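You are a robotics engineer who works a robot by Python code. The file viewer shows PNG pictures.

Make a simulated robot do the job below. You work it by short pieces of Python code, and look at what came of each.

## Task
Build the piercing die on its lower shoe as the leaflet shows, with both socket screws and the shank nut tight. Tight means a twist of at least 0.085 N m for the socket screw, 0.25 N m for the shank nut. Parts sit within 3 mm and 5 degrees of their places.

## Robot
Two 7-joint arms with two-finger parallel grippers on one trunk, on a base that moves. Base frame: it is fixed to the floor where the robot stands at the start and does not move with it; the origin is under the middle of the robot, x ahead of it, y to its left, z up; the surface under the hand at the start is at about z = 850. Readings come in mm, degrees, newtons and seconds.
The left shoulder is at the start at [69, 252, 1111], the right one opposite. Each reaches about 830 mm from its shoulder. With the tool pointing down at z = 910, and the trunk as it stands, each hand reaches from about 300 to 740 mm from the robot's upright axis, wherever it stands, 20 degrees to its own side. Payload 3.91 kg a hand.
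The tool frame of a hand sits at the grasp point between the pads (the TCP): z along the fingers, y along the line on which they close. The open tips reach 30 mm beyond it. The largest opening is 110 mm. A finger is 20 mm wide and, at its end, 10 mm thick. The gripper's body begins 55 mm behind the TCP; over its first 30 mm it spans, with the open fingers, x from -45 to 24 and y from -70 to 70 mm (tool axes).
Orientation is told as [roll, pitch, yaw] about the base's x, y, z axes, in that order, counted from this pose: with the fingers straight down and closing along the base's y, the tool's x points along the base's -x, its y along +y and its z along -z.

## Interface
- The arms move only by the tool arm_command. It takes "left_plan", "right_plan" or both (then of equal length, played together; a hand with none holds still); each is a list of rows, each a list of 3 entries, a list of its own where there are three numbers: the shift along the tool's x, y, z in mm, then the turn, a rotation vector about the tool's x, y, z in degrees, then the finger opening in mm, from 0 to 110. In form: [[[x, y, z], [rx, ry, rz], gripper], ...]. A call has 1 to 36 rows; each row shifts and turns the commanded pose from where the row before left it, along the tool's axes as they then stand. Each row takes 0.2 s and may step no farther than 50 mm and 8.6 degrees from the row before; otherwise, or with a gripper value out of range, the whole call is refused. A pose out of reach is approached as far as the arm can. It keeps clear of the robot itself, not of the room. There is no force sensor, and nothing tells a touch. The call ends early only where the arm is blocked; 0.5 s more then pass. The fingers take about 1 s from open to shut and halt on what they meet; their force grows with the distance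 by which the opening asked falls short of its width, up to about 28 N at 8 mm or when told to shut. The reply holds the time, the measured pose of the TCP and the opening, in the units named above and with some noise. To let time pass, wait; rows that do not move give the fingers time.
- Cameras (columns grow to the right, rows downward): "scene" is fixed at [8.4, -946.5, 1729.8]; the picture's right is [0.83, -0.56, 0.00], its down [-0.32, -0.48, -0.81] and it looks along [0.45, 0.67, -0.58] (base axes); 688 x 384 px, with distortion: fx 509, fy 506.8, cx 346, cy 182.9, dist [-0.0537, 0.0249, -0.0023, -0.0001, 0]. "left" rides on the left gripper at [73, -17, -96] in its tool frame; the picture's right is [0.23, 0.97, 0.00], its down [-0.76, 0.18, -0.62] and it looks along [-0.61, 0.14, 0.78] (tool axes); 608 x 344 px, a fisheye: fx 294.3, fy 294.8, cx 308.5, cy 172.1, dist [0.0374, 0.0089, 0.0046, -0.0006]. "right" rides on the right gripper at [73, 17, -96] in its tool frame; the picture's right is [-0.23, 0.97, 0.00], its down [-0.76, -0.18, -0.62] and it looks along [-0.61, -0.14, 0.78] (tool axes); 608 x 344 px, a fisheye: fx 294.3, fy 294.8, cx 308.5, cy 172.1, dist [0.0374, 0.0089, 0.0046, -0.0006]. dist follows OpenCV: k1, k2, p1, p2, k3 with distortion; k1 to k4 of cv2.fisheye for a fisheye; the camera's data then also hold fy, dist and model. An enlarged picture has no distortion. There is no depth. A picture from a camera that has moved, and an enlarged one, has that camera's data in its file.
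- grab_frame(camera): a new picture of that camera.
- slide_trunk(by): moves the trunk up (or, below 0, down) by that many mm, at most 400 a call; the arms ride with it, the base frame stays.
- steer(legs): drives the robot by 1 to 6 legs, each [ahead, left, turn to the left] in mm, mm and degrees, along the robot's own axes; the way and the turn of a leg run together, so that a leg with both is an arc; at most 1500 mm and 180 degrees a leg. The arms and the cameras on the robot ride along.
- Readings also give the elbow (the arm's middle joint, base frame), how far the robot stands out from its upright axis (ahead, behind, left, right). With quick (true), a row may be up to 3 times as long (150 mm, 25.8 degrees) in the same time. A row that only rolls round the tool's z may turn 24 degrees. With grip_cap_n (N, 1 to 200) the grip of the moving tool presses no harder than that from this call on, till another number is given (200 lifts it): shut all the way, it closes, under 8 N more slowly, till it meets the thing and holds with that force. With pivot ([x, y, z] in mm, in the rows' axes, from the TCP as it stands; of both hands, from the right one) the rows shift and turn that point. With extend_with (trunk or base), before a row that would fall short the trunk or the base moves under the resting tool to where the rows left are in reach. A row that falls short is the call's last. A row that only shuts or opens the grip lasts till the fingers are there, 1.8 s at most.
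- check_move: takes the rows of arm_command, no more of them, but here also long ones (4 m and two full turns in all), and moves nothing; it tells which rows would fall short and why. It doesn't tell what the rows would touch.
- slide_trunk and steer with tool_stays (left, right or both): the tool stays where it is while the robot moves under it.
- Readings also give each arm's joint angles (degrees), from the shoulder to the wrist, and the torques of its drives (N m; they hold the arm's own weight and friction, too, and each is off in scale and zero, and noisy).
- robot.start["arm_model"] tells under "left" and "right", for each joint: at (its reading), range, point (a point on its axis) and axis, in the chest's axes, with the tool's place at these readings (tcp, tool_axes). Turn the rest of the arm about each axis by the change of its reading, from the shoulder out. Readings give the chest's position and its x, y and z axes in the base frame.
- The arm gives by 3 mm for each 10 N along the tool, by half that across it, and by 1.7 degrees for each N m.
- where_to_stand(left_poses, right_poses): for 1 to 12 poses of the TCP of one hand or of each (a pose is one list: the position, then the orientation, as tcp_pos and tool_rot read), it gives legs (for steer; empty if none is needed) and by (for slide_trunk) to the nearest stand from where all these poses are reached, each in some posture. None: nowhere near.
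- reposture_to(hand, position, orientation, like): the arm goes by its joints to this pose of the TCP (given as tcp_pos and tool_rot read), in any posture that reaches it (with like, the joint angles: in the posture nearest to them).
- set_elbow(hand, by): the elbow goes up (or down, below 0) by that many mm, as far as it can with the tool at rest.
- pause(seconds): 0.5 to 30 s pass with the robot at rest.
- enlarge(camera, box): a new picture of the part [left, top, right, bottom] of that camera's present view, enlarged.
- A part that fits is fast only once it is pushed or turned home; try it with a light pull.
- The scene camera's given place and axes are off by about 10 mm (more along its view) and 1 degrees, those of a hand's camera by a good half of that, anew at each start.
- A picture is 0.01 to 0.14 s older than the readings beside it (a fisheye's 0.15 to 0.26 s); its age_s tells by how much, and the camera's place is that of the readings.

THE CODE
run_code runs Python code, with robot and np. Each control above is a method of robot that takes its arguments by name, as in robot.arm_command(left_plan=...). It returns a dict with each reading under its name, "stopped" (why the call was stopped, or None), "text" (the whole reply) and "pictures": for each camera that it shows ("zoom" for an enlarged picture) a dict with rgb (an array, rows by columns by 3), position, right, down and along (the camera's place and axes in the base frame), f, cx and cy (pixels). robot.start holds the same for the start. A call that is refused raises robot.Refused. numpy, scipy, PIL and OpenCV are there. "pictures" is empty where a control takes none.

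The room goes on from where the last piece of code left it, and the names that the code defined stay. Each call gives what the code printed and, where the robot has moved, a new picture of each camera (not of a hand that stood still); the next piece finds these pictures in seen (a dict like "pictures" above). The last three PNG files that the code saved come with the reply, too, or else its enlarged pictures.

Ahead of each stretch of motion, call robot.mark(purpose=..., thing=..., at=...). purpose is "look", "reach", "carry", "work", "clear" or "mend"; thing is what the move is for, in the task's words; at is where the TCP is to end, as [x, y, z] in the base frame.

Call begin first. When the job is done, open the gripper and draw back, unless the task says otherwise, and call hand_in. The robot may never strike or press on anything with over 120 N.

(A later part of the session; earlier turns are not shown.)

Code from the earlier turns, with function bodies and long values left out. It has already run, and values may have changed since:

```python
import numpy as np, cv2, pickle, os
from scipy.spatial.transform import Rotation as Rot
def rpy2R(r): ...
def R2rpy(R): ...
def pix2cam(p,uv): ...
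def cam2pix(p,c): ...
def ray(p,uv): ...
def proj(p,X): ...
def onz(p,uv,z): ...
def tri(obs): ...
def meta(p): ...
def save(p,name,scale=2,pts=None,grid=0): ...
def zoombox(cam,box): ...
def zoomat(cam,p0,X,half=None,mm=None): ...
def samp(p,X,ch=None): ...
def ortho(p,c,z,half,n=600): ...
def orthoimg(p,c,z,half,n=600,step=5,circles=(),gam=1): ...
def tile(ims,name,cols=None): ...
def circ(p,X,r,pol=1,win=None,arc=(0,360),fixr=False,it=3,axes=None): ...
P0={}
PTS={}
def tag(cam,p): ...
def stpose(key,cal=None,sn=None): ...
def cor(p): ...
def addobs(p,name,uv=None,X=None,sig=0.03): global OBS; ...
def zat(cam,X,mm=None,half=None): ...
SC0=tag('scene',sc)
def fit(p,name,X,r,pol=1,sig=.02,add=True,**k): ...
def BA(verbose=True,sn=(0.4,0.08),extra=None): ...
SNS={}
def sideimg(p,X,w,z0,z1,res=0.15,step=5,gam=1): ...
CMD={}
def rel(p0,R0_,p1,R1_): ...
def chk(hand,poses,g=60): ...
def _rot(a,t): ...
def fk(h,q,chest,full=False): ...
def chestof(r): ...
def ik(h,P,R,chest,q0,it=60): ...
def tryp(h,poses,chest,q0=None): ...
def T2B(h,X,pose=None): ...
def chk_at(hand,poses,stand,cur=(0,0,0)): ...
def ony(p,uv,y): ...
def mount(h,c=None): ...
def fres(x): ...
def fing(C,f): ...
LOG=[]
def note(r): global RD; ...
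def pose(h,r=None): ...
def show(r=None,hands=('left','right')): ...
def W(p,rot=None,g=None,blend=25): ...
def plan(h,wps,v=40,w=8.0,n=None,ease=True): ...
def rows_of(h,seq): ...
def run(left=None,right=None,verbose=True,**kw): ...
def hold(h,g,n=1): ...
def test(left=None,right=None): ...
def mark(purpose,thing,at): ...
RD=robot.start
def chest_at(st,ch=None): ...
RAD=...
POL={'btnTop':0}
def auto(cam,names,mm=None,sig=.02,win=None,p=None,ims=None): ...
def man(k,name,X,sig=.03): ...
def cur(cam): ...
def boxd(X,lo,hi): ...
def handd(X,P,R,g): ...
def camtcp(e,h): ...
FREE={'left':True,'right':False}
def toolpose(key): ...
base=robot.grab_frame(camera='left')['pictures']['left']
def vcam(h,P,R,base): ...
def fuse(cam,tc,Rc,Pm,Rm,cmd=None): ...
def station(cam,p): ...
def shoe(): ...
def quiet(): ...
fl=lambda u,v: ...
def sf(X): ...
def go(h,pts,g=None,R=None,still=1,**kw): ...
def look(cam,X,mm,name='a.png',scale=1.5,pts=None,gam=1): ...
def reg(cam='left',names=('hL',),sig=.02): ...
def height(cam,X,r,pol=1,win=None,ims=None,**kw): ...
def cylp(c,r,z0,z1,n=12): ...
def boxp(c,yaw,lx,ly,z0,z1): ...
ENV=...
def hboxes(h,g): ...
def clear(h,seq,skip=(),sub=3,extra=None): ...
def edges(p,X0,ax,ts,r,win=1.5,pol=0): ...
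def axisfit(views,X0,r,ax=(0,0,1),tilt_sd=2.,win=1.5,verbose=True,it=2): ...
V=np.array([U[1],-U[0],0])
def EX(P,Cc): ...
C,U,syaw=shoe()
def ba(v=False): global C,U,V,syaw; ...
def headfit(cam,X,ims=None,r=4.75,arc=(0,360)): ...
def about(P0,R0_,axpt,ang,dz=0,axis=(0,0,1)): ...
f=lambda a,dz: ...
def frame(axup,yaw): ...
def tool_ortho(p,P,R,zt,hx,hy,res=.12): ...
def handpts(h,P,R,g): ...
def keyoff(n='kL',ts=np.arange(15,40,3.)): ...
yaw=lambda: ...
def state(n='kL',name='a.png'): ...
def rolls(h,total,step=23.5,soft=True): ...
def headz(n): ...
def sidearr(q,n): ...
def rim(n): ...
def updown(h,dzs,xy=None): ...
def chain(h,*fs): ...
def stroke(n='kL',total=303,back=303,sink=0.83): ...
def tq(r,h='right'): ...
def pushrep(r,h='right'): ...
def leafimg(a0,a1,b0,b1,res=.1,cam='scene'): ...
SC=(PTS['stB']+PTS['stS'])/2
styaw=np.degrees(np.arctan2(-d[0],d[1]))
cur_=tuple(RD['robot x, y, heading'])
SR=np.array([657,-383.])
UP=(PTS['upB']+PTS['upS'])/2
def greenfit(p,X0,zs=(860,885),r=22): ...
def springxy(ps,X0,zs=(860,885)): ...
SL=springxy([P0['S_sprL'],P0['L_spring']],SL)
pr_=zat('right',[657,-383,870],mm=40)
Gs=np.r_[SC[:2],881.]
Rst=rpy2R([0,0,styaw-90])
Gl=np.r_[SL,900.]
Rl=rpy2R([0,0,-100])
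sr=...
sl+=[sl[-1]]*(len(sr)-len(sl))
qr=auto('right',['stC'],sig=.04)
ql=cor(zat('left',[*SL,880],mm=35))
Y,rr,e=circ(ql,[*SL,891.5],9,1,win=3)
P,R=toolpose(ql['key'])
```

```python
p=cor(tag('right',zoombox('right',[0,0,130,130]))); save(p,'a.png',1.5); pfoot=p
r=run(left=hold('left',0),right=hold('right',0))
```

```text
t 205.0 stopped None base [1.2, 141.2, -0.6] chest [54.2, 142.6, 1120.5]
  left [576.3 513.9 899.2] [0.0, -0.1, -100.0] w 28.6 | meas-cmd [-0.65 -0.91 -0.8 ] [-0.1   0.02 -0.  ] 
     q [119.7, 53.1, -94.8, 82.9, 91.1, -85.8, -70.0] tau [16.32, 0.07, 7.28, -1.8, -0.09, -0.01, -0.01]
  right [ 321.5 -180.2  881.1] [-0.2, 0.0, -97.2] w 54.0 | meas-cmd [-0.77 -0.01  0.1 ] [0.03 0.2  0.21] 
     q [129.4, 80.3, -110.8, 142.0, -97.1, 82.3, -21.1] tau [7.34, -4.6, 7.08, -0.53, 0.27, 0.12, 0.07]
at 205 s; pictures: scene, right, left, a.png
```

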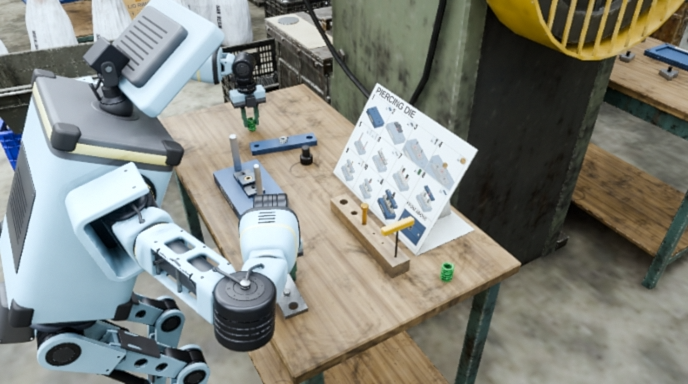

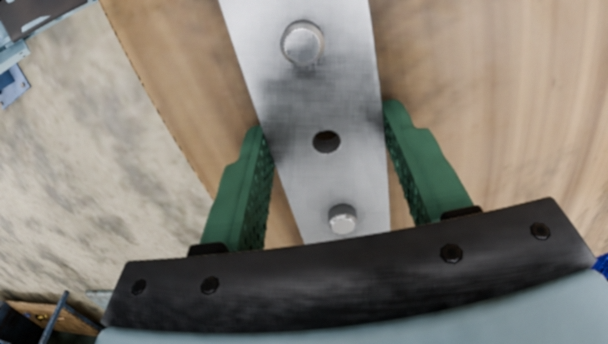

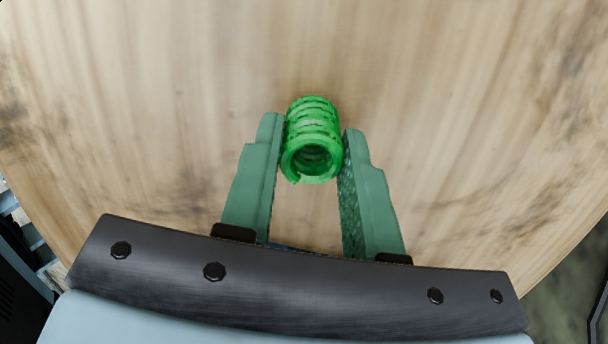

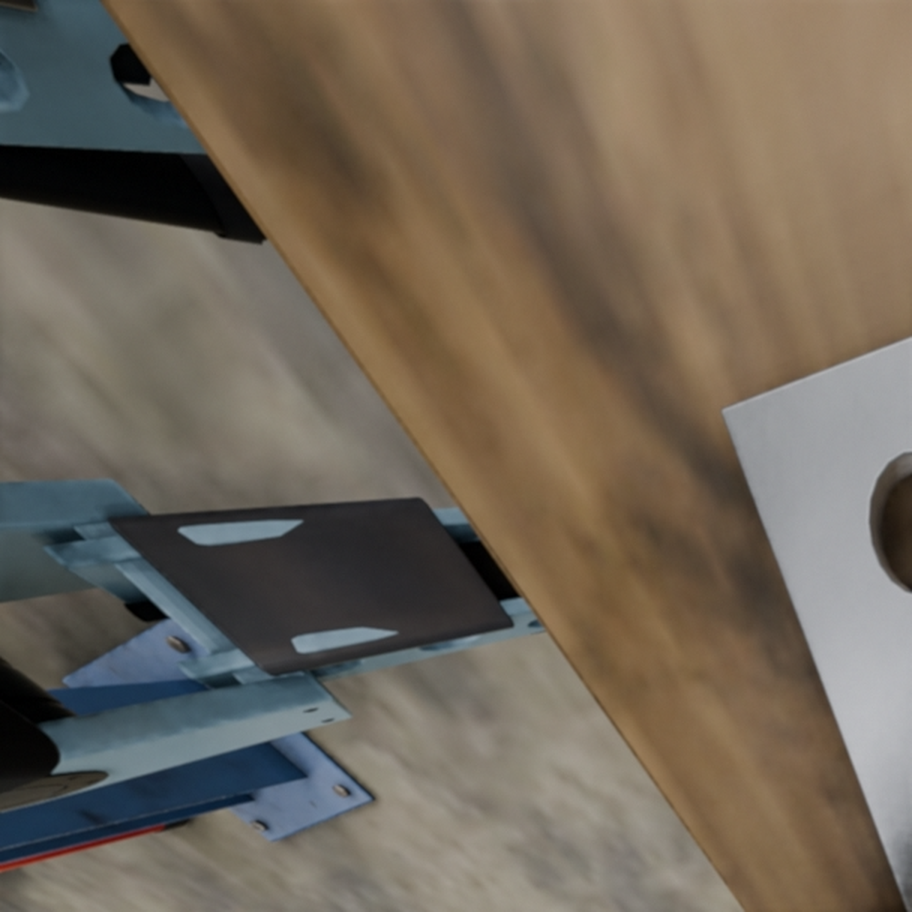

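```python
ENV.pop('strip');ENV.pop('sprL')
OBSP=np.array([545,385,1040.]); OBSR=rpy2R([0,-36,-110])
q=vcam('left',OBSP,OBSR,base); T=[PTS['hL'],PTS['hR'],PTS['hL']+[0,0,120],PTS['hR']+[0,0,120],PTS['hR']+[0,0,150],PTS['kC']]; print(q['position'].round(),proj(q,T).round().tolist())
mark('carry','stripper plate',[*C[:2],941])
sl=plan('left',[W(Gl+[0,0,45],blend=25),W(OBSP-[64,0,0],OBSR)],v=36,w=6)
sr=plan('right',[W(Gs+[0,0,40],blend=20),W(Gs+[10,20,150],[0,0,-50])],n=len(sl))
print(len(sl),robot.check_move(left_plan=rows_of('left',sl),right_plan=rows_of('right',sr))['text'])
r=run(left=sl,right=sr); b0=np.array(r['robot x, y, heading'])
r=note(robot.steer(legs=[[64,0,0]])); b1=np.array(r['robot x, y, heading']); print(b0,b1,r['stopped'])
Rz=Rot.from_euler('z',b1[2]-b0[2],degrees=True).as_matrix()
for h in('left','right'):
    CMD[h][0]=Rz@(CMD[h][0]-[b0[0],b0[1],0])+[b1[0],b1[1],0]; CMD[h][1]=Rz@CMD[h][1]
show()
```

```text
[ 568.  502. 1071.] [[235.0, 62.0], [270.0, 128.0], [207.0, 165.0], [256.0, 200.0], [253.0, 219.0], [252.0, 116.0]]
10 every row is in reach
t 208.0 stopped None base [1.2, 141.2, -0.6] chest [54.4, 141.8, 1122.1]
  left [ 482.5  384.  1040.1] [0.0, -35.8, -109.8] w 28.6 | meas-cmd [ 1.5 -1.   0.1] [ 0.19 -0.07  0.2 ] 
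     q [123.5, 58.6, -82.2, 98.3, 127.4, -87.6, -66.7] tau [14.11, -0.11, 7.73, -2.24, 0.57, 0.15, -0.02]
  right [ 332.5 -160.  1030.9] [-0.2, -0.1, -50.2] w 54.0 | meas-cmd [ 0.23  0.19 -0.1 ] [-0.21  0.09 -0.2 ] 
     q [145.1, 73.6, -94.2, 137.5, -69.5, 98.8, -64.8] tau [10.88, -6.44, 9.12, -4.65, 0.06, 0.04, -0.01]
[  1.2 141.2  -0.6] [ 66.9 142.8  -0. ] None
t 209.6 stopped None base [66.9, 142.8, -0.0] chest [117.1, 140.7, 1122.4]
  left [ 544.1  384.3 1041. ] [0.1, -36.1, -109.9] w 28.6 | meas-cmd [-0.02 -7.31  1.  ] [-0.12 -0.04 -0.44] 
     q [123.3, 58.8, -82.0, 98.4, 127.6, -87.4, -67.0] tau [14.11, -0.31, 7.57, -1.74, 0.53, 0.26, 0.02]
  right [ 397.3 -160.6 1030.5] [-0.2, -0.1, -50.2] w 54.0 | meas-cmd [-3.8  -5.49 -0.5 ] [-0.21  0.09 -0.8 ] 
     q [145.2, 73.6, -94.2, 137.5, -69.4, 98.8, -64.8] tau [10.96, -6.42, 9.35, -4.0, 0.07, -0.08, 0.01]
at 210 s; pictures: scene, right, left
```

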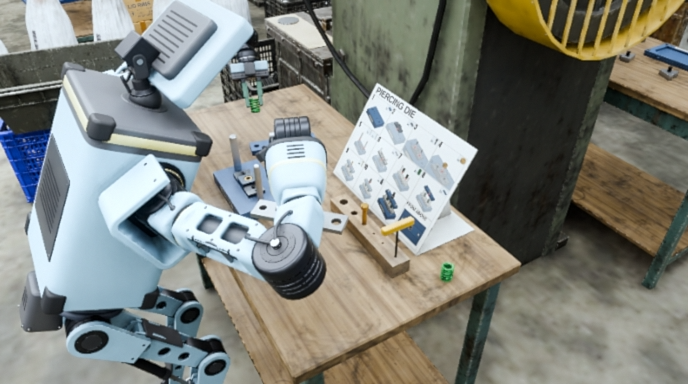

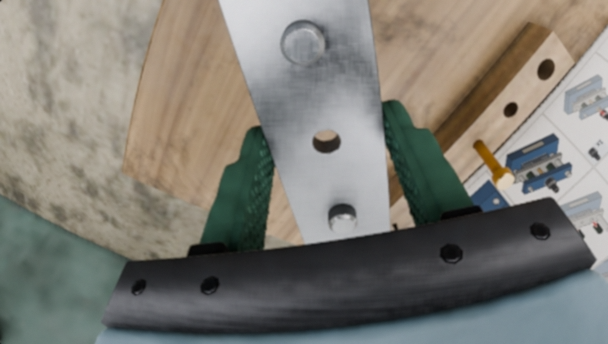

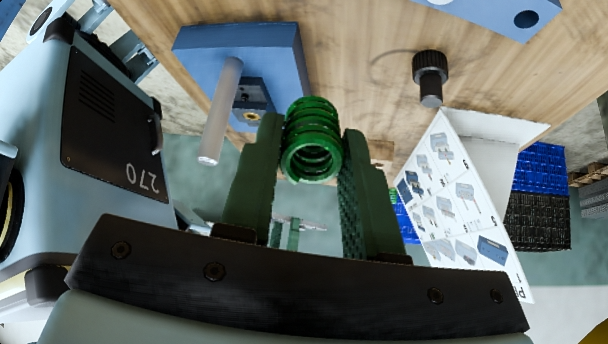

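```python
e=LOG[-2]
for h in('left','right'): CMD[h][0]=e['cmd'][h][0]+[63.2,-0.3,0]; CMD[h][1]=e['cmd'][h][1].copy()
def intool(h,t,r,pol=1,win=2.5,ims=None):
    p0=tag(h,robot.grab_frame(camera=h)['pictures'][h]); P,R=toolpose(p0['key']); X=P+R@np.array(t,float); q=cor(zat(h,X,mm=r+7))
    Y,rr,e=circ(q,X,r,pol,win=win,axes=R)
    if ims is not None: ims.append(orthoimg(q,Y,Y[2],r+5,n=300,circles=[(Y[0],Y[1],rr)]))
    return R.T@(Y-P),2*rr,e
tc=intool('right',[-.6,0,19.7],6.55); print(tc)
Rpl=rpy2R([0,0,syaw+90]); Hs=np.r_[C[:2],1042.]-Rpl@np.r_[tc[0][:2],0]
PLB=[([-110,-27,8],[110,27,32])]
ENV['lefthand']=handpts('left',*CMD['left'][:2],28)
s=plan('right',[W([410,-70,1075],[0,0,10],blend=50),W(Hs+[0,0,28],Rpl,blend=20),W(Hs)],v=34,w=8)
print(len(s),clear('right',[(a,b,54) for a,b,c in s],extra=PLB),test(right=s))
```

```text
(array([-0.47, -0.09, 19.7 ]), np.float64(13.366634917634016), np.float64(0.0611910104302642))
20 {'pB': 5.0, 'pS': 6.0} every row is in reach
at 210 s; pictures: scene, 726_zoom.png
```

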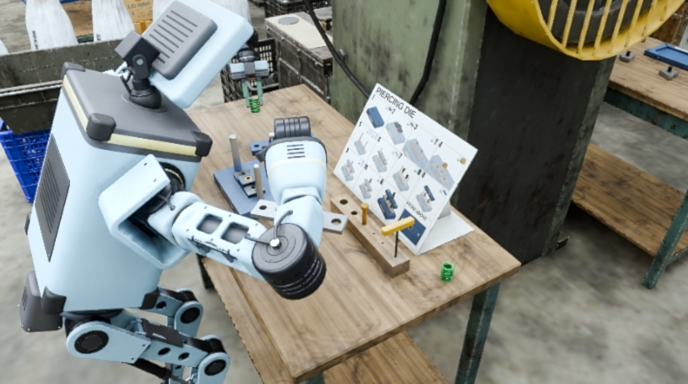

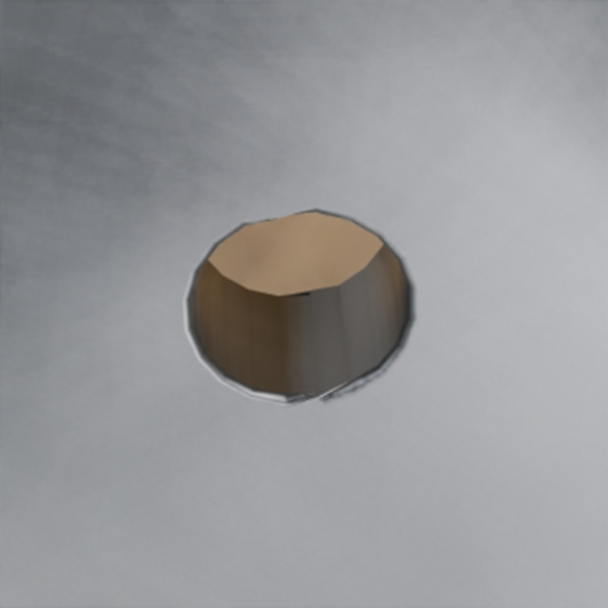

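```python
s0=cor(SC0); print([ony(s0,[[210,150]],y) for y in(-30,0,30)])
s=plan('right',[W([455,-70,1075],[0,0,0],blend=50),W(Hs+[0,0,28],Rpl,blend=20),W(Hs)],v=34,w=8)
print(len(s),clear('right',[(a,b,54) for a,b,c in s],extra=PLB),min(min((a+b@[x,y,20])[0] for x in(-110,110) for y in(-27,27)) for a,b,c in s))
r=run(right=s+[s[-1]]*3)
FREE.update(left=False,right=False)
ql=look('left',PTS['hL']+[0,0,120],45,'a.png'); qs=look('scene',PTS['hR']+[0,0,120],50,'b.png')
```

```text
[array([ 261.95,  -30.  , 1160.87]), array([ 270.52,    0.  , 1142.2 ]), array([ 279.09,   30.  , 1123.53])]
20 {'pB': 5.0, 'pS': 6.0} 304.32796820894123
t 214.3 stopped None base [67.1, 142.8, -0.0] chest [117.9, 141.8, 1120.0]
  right [ 413.5  172.2 1040.3] [-0.1, 0.3, 86.2] w 54.0 | meas-cmd [ 1.54 -0.06 -1.7 ] [-0.31 -0.08 -0.42] 
     q [133.9, 8.4, -82.1, 110.2, -72.7, 94.4, -163.0] tau [17.31, -0.11, 11.21, -3.92, 0.19, 0.04, 0.02]
at 214 s; pictures: scene, right, a.png, b.png
```

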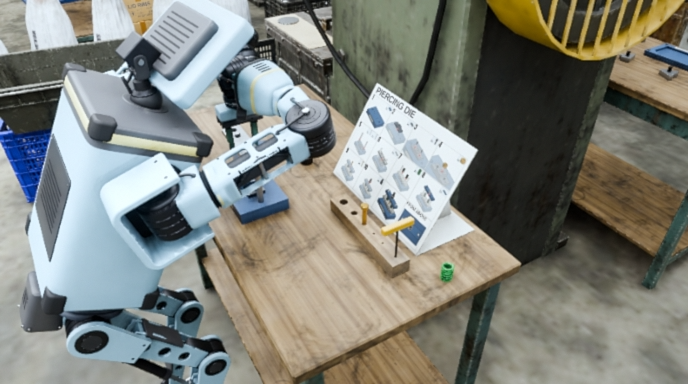

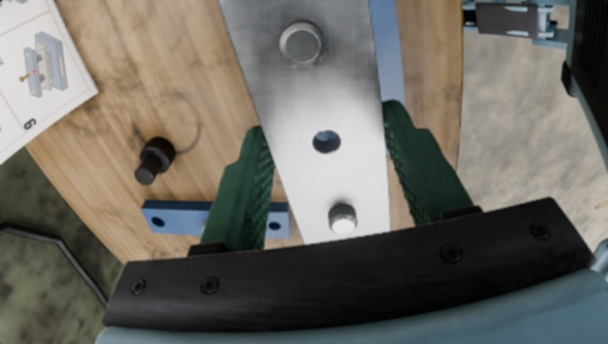

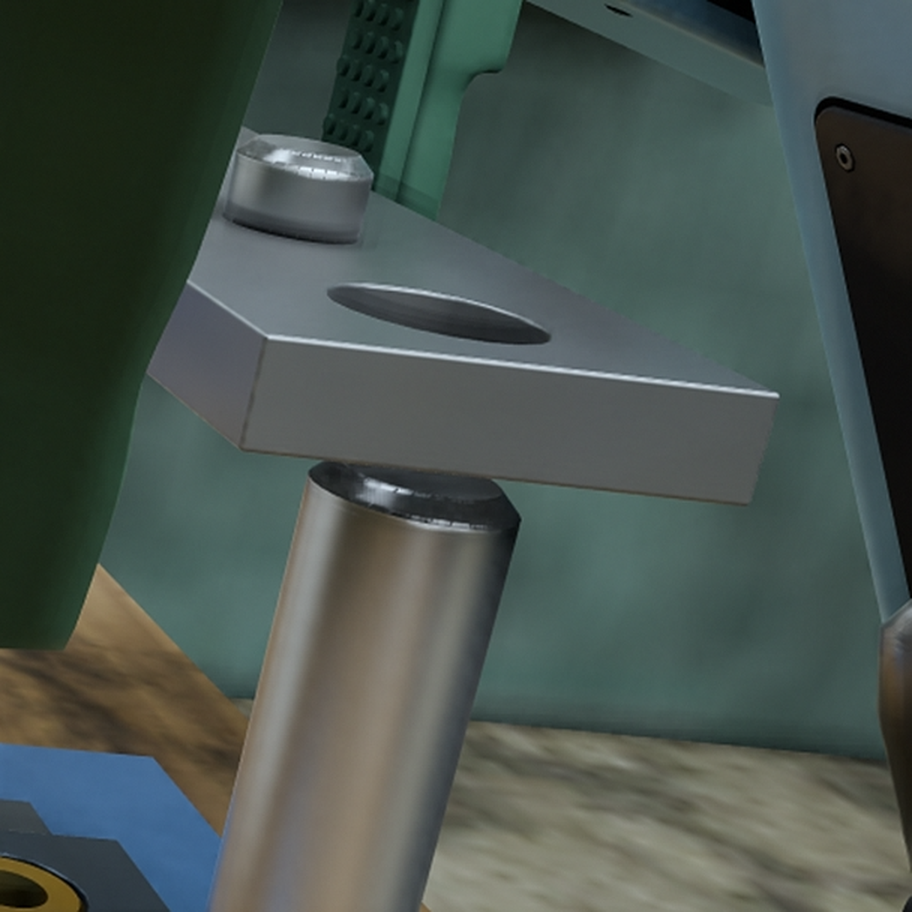

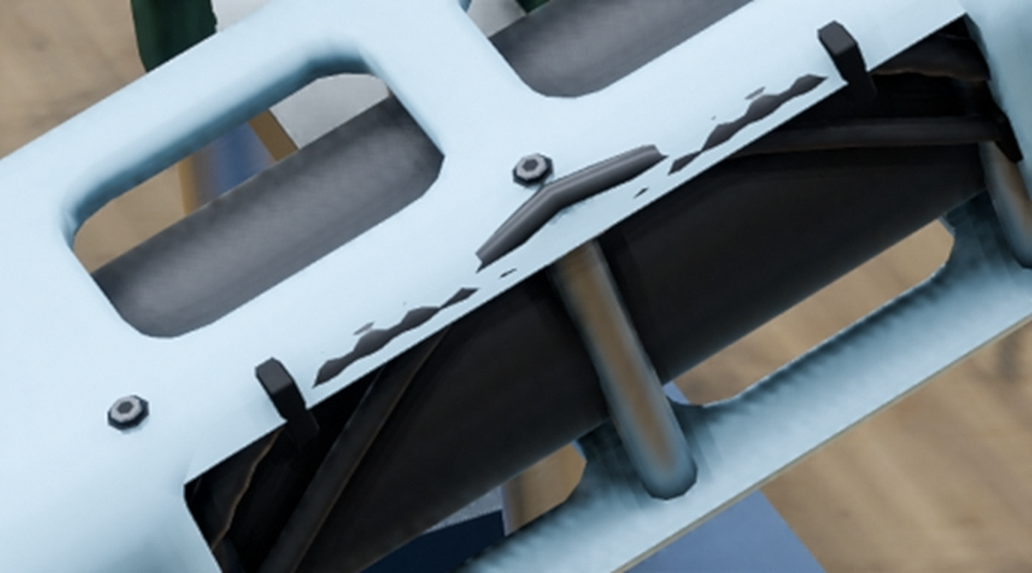

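```python
ims=[]
pR=auto('right',['upB'],ims=ims,sig=.03);auto('right',['upS'],ims=ims,sig=.03)
pL=auto('left',['k1'],ims=ims,sig=.02);auto('left',['upB'],ims=ims,sig=.04)
PTS['kB']=PTS['kC']+[0,0,-.3];RAD['kB']=6.25;POL['kB']=0
SNS[pR['key']]=(1.,.15);SNS[pL['key']]=(1.,.15)
ba(['upB','upS'])
P,R=toolpose(pR['key']); print('right',P-CMD['right'][0],R2rpy(R)); Pl,Rl_=toolpose(pL['key']); print('left',Pl-CMD['left'][0],R2rpy(Rl_))
for t,n in(([-88.47,-.09,31.7],'hL'),([87.53,-.09,31.7],'hR')): print(n,sf(P+R@t)-sf(PTS[n]))
ql=cor(ql); e=edges(ql,PTS['hL'],[0,0,1],np.arange(85,113,4.),11,2.); print('post',np.median([a[2] for a in e]),e[0][1])
ims.append(sideimg(ql,PTS['hL'],30,990,1035,res=.1,step=2))
q=cor(zat('right',C-70*V+30*U,mm=50)); ims.append(orthoimg(q,C-70*V+30*U,C[2],15,n=300,circles=[(*(C-70*V+b*U)[:2],.3) for b in(20,30,40)]))
tile(ims,'a.png',3)
```

```text
right upB off [ 1.02 -0.43  0.  ] d=22.64 e=0.07 
  right upS off [0.92 0.09 0.  ] d=17.90 e=0.06 
  left k1 off [ 0.1 -0.3  0. ] d=6.39 e=0.03 
  left upB off [-1.15  0.04  0.  ] d=22.74 e=0.08 
cost 69.3 n 191
left [-0.39 -4.52 -0.99 -0.54 -0.32 -0.4 ] +- [0.18 0.35 0.39 0.04 0.05 0.05]
right [-8.88  0.68  2.25  0.11  0.25 -0.28] +- [0.18 0.38 0.42 0.07 0.05 0.04]
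scene [ -4.08   1.76 -14.8   -0.31  -0.36  -0.02] +- [1.75 1.83 1.38 0.08 0.07 0.07]
upB [700.67 328.62 869.02] +- [0.36 0.3  0.56]
upS [532.   378.38 869.02] +- [0.28 0.29 0.56]
right [ 1.73  0.41 -2.02] [-0.04  0.33 86.24]
left [-0.01  0.65 -0.35] [   0.2   -36.03 -109.97]
hL [  2.36   0.34 122.62]
hR [  1.2    0.34 123.63]
post -0.10608695372139465 [ 0.85 -0.53  0.  ]
at 214 s; pictures: a.png
```

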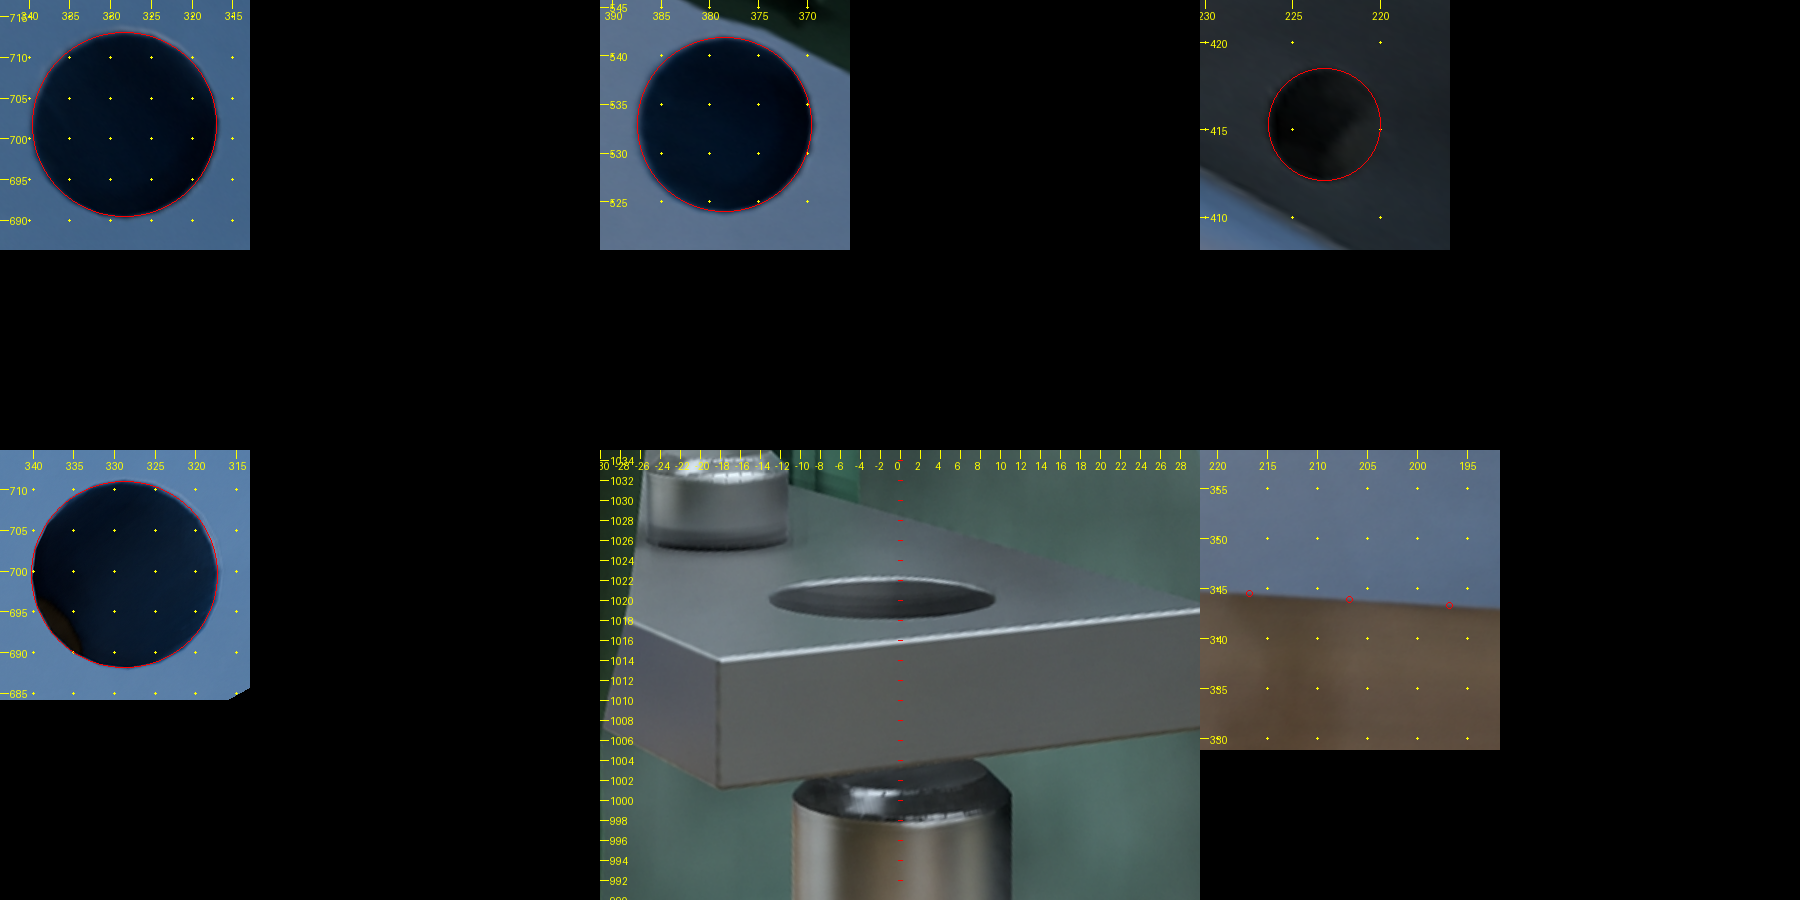

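```python
import inspect
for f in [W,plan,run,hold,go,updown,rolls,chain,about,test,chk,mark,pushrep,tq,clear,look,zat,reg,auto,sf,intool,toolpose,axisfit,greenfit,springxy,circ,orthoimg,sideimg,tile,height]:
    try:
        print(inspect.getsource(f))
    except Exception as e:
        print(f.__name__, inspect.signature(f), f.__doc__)
print(CMD, FREE)
```

```text
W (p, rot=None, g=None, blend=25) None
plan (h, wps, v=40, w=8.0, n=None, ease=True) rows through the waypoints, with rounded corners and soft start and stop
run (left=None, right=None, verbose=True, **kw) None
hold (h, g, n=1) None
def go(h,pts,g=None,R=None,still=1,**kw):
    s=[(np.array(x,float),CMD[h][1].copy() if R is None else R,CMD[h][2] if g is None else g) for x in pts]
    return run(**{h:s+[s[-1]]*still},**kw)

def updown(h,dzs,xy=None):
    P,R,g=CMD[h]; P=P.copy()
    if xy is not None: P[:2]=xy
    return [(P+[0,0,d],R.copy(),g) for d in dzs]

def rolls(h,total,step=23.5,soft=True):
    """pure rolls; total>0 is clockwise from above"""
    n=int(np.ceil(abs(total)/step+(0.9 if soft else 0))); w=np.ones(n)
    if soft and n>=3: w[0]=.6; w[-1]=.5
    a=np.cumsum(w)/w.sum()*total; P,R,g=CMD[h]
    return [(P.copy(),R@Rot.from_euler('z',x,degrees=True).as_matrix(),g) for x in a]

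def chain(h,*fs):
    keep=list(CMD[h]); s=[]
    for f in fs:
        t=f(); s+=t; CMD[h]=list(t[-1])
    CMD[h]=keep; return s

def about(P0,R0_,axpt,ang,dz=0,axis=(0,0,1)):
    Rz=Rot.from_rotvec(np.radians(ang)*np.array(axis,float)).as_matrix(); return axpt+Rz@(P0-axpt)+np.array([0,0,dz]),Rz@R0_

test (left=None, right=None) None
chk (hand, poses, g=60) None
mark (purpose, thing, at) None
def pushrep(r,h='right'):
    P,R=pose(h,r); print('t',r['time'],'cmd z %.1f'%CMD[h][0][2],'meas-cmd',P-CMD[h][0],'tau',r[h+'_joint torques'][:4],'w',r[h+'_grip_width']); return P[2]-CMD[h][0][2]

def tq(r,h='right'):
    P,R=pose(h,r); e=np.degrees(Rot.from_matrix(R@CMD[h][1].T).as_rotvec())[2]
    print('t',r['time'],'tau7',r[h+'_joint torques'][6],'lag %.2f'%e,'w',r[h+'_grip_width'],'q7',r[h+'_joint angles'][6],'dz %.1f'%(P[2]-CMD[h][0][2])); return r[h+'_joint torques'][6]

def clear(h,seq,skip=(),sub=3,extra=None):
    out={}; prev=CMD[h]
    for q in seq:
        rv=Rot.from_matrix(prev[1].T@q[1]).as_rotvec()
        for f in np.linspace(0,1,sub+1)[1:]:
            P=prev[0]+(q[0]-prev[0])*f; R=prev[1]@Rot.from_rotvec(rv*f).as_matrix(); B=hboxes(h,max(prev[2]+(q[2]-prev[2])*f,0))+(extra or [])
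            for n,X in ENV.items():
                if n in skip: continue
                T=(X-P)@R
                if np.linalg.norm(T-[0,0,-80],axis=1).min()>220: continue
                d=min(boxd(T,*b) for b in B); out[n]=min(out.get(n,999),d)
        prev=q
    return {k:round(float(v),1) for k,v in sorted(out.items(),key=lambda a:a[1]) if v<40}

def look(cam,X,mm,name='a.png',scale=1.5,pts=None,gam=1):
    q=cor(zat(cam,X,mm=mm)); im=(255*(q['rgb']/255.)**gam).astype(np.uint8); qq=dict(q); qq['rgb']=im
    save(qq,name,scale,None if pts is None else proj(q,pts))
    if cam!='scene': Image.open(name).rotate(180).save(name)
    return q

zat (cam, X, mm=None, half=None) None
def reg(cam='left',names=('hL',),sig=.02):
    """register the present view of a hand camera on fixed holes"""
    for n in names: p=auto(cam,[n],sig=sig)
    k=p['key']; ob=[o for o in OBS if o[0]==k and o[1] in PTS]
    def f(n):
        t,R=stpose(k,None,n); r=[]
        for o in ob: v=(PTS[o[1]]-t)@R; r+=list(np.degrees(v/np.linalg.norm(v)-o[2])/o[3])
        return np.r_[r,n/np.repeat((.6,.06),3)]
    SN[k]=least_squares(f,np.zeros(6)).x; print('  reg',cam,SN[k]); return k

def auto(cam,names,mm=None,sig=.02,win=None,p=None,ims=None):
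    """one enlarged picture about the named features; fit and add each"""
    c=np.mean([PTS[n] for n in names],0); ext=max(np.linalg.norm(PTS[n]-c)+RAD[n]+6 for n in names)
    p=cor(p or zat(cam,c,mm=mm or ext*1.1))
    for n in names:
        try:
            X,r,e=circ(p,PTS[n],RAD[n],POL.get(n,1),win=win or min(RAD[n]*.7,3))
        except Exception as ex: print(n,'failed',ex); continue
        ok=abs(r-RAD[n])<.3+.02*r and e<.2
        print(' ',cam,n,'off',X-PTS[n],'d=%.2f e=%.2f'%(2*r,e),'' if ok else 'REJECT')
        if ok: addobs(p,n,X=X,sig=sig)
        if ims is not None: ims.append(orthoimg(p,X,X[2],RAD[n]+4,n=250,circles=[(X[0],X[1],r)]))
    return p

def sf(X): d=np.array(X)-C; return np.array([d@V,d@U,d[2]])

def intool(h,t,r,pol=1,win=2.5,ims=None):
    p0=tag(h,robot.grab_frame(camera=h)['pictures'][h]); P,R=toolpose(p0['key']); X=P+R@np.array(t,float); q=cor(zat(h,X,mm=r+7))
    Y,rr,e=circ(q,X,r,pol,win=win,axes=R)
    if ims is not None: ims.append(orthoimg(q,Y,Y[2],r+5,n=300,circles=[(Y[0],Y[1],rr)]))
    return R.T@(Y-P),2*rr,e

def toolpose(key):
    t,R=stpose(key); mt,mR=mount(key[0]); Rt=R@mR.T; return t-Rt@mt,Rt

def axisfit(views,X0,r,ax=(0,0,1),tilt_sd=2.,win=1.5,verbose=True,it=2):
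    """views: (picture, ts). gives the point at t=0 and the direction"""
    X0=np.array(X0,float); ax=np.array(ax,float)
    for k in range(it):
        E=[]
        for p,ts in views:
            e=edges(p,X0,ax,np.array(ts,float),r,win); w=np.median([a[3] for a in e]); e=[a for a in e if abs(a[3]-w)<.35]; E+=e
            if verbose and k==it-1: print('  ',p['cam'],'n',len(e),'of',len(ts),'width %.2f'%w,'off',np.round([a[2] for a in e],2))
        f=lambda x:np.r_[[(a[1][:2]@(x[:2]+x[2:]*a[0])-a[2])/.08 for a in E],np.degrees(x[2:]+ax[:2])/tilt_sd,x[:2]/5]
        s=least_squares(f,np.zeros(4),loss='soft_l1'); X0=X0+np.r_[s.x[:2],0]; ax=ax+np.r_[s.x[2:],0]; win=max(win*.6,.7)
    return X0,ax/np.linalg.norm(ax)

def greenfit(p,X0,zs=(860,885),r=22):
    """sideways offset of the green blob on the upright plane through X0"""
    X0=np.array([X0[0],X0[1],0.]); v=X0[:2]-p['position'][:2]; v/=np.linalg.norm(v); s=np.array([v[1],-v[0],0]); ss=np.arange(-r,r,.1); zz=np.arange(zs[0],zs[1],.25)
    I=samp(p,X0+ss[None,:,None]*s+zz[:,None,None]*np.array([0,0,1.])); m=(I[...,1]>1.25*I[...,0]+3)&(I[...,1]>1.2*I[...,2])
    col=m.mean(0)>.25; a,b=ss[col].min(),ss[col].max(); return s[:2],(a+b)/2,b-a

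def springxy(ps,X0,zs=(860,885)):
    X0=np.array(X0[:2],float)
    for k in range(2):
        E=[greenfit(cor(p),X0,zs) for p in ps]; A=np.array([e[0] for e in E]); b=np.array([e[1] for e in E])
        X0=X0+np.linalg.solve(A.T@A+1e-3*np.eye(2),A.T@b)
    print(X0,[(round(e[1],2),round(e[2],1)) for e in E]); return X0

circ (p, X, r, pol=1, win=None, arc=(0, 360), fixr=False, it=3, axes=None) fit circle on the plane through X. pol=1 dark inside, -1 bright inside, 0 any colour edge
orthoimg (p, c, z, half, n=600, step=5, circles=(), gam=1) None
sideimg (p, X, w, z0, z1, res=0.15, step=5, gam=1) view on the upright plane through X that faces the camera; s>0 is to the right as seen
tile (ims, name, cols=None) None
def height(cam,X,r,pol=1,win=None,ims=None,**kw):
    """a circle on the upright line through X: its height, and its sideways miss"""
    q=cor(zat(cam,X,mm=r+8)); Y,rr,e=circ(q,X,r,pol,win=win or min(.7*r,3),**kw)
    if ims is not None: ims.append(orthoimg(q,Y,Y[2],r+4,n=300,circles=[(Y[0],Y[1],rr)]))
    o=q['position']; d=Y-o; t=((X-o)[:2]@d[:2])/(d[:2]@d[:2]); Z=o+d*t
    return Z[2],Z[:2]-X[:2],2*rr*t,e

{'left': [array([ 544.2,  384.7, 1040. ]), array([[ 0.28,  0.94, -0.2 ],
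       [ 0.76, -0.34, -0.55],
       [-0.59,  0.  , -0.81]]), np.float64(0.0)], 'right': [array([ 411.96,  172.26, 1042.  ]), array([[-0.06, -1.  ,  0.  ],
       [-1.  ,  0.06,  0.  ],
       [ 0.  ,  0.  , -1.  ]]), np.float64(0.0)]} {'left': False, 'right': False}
at 214 s; pictures: none, as the robot has not moved
```

```python
P,R,g=CMD['right']
Rn=Rot.from_euler('z',0.37,degrees=True).as_matrix()@R
Pn=P-1.75*V-0.3*U
mark('carry','stripper plate',[Pn[0],Pn[1],942.5])
r0=RD
print(pose('right'))
s=[(P+(Pn-P)*.6+[0,0,-.7],Rn,g),(Pn+[0,0,-2],Rn,g),(Pn+[0,0,-4],Rn,g),(Pn+[0,0,-6.5],Rn,g),(Pn+[0,0,-9],Rn,g),(Pn+[0,0,-11],Rn,g),(Pn+[0,0,-11],Rn,g)]
r=run(right=s); pushrep(r)
look('left',hL+[0,0,120],40,'a.png')
look('scene',C+[0,0,120],130,'b.png')
```

```text
(array([ 413.5,  172.2, 1040.3]), array([[-0.07, -1.  ,  0.  ],
       [-1.  ,  0.07, -0.01],
       [ 0.01, -0.  , -1.  ]]))
t 215.8 stopped None base [67.1, 142.8, -0.0] chest [117.8, 141.8, 1120.0]
  right [ 413.2  171.4 1029.7] [0.0, 0.2, 86.6] w 54.0 | meas-cmd [ 3.   -0.67 -1.3 ] [-0.2   0.01 -0.39] 
     q [132.8, 8.5, -82.8, 111.0, -73.9, 93.7, -163.0] tau [17.75, -0.73, 10.98, -3.83, 0.09, 0.16, -0.02]
t 215.8 cmd z 1031.0 meas-cmd [ 3.   -0.67 -1.3 ] tau [17.75, -0.73, 10.98, -3.83] w 54.0
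Traceback (most recent call last):
  File "code109", line 9, in <module>
    look('left',hL+[0,0,120],40,'a.png')
                ^^
NameError: name 'hL' is not defined
at 216 s; pictures: scene, right
```

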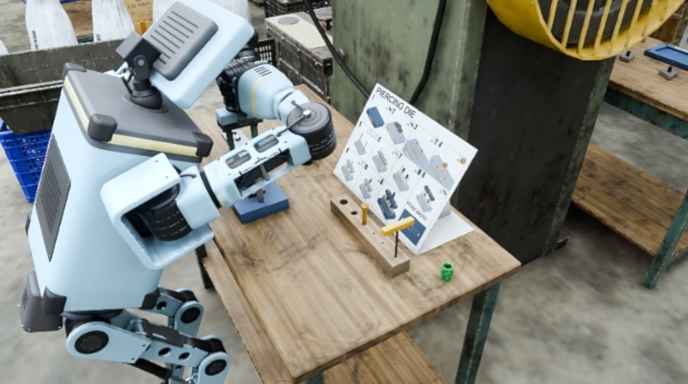

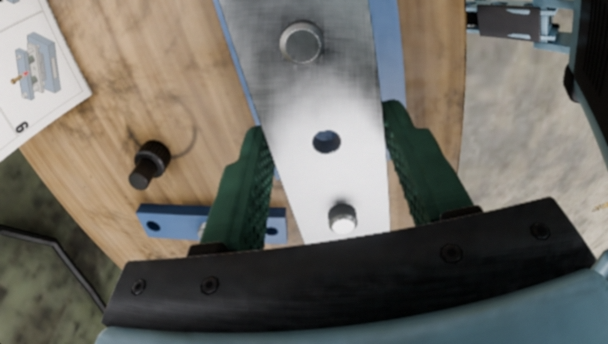

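```python
hL=PTS['hL']; hR=PTS['hR']; print(hL,hR)
look('left',hL+[0,0,120],40,'a.png')
look('scene',C+[0,0,120],130,'b.png')
look('right',hR+[0,0,120],30,'c.png')
```

```text
[417.22 260.57 885.16] [406.84  84.87 885.15]
at 216 s; pictures: a.png, b.png, c.png
```

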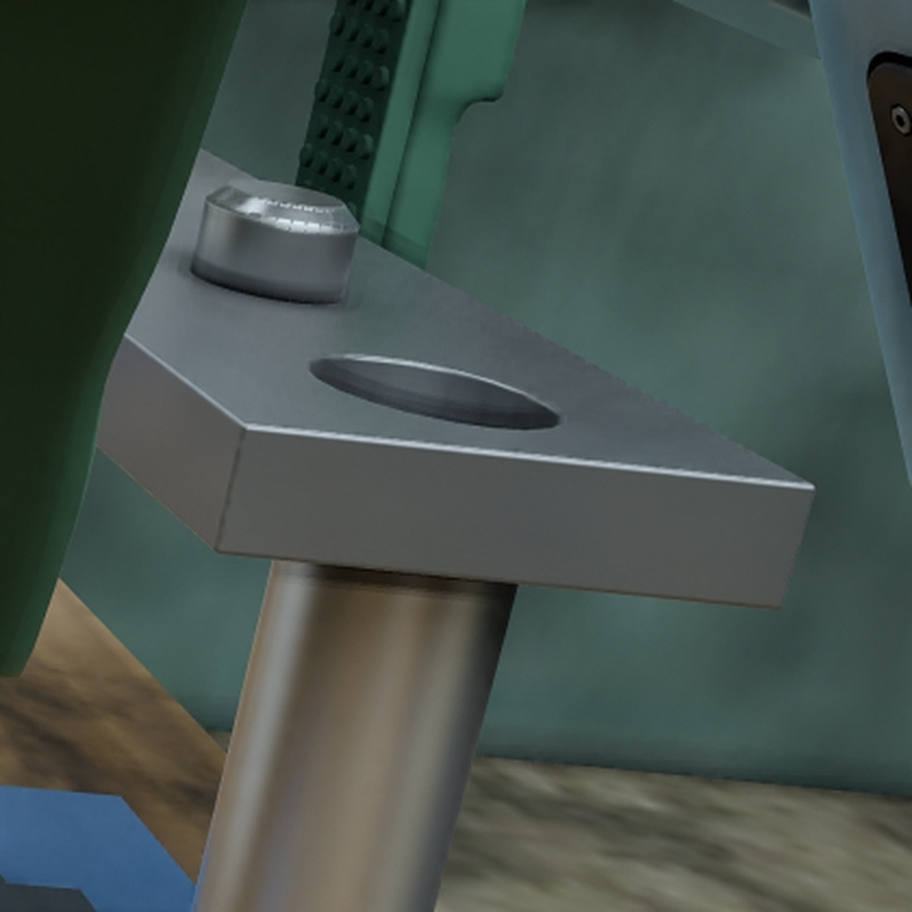

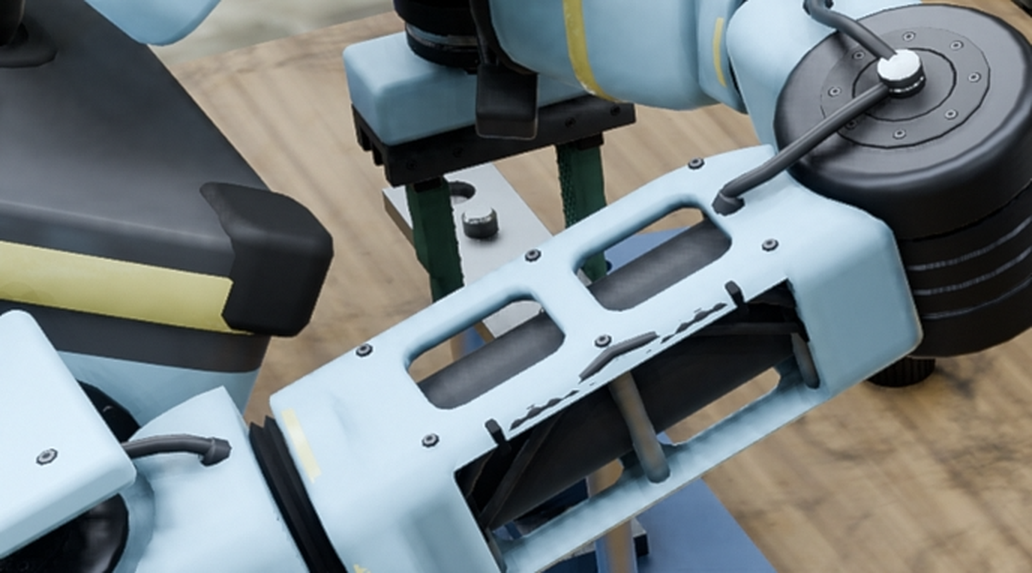

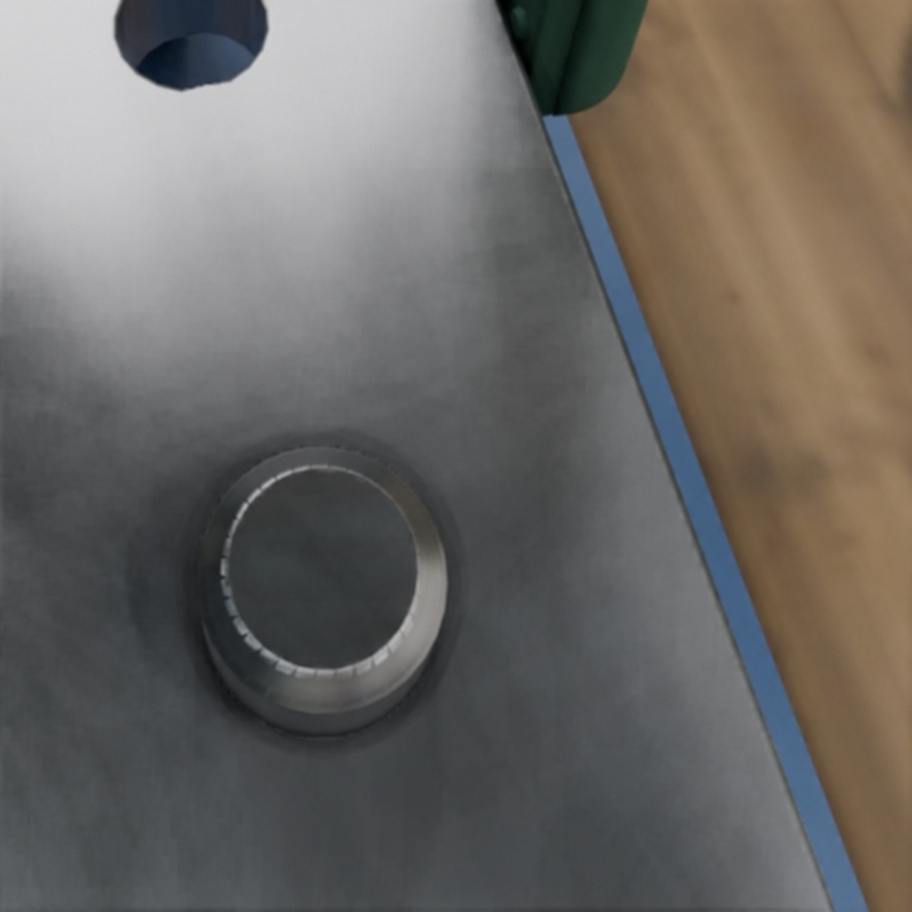

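```python
for k,v in ENV.items(): print(k,v.min(0),v.max(0))
s=updown('right',[-3,-8,-15,-23,-32,-42,-52,-62,-71,-78,-83,-86,-88.5])
print(clear('right',s))
r=run(right=updown('right',[-2,-6,-11,-17,-23,-28,-31,-31])); pushrep(r)
```

```text
punch [ 571.5 -162.6  889. ] [ 591.5 -142.6  952. ]
nut [614. 207. 850.] [654. 247. 906.]
leaf [ 643.5 -290.   850. ] [ 822.  131. 1109.]
sprR [ 642. -397.  850.] [ 670. -369.  892.]
upper [506.98 297.97 850.  ] [725.02 408.03 883.  ]
rack [ 548.15 -319.22  850.  ] [615.85 -16.78 889.  ]
shoe [334.72  53.88 850.  ] [487.91 291.66 885.  ]
block [382.86 111.41 885.  ] [439.78 234.13 909.  ]
scrR [405.1  132.05 897.  ] [414.7  141.65 903.  ]
scrL [409.39 203.84 897.  ] [418.99 213.44 903.  ]
key [ 528.47 -304.73  889.  ] [ 619.53 -279.27  993.  ]
pB [406.23 249.58 885.  ] [ 428.23  271.58 1005.  ]
pS [398.42  76.37 885.  ] [ 415.42   93.37 1004.  ]
lefthand [ 495.19  352.15 1009.85] [ 663.42  577.87 1261.34]
{'block': 3.5, 'scrR': 22.5, 'scrL': 23.9, 'shoe': 27.5, 'pS': 31.5, 'pB': 32.8}
t 217.8 stopped None base [67.1, 142.8, -0.0] chest [117.2, 141.4, 1122.3]
  right [413.5 172.5 997.7] [0.0, 0.2, 86.6] w 54.0 | meas-cmd [ 3.3   0.43 -2.3 ] [-0.2   0.01 -0.39] 
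     q [129.4, 8.7, -86.0, 112.9, -78.1, 91.2, -162.3] tau [17.38, -1.0, 11.08, -3.35, 0.12, 0.26, -0.09]
t 217.8 cmd z 1000.0 meas-cmd [ 3.3   0.43 -2.3 ] tau [17.38, -1.0, 11.08, -3.35] w 54.0
at 218 s; pictures: scene, right
```

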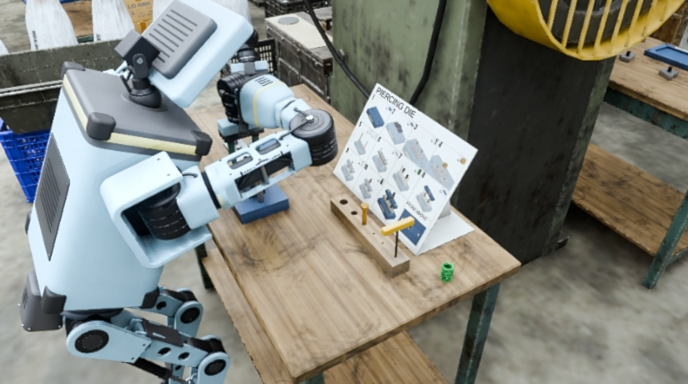

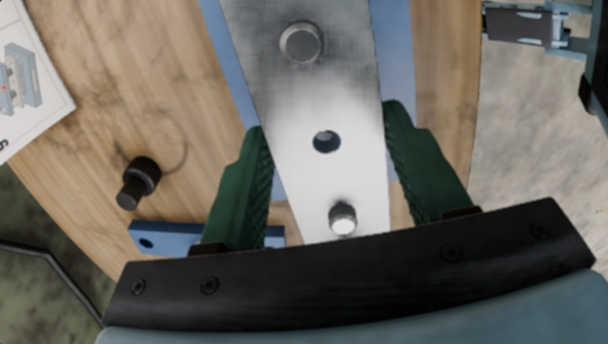

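```python
r=run(right=updown('right',[-3,-9,-17,-26,-35,-43,-49,-53,-56,-57.5,-58.5,-58.5,-58.5])); pushrep(r)
look('left',C+[0,60,30],70,'a.png')
look('scene',C+[0,0,50],110,'b.png')
```

```text
t 220.4 stopped None base [67.1, 142.8, -0.0] chest [117.8, 142.5, 1123.3]
  right [411.8 171.6 940.5] [0.0, 0.2, 86.7] w 54.0 | meas-cmd [ 1.6  -0.47 -1.  ] [-0.2   0.01 -0.29] 
     q [124.4, 8.4, -92.0, 114.4, -85.3, 86.8, -161.3] tau [17.65, -1.74, 11.01, -2.24, -0.02, 0.25, 0.09]
t 220.4 cmd z 941.5 meas-cmd [ 1.6  -0.47 -1.  ] tau [17.65, -1.74, 11.01, -2.24] w 54.0
at 220 s; pictures: scene, right, a.png, b.png
```

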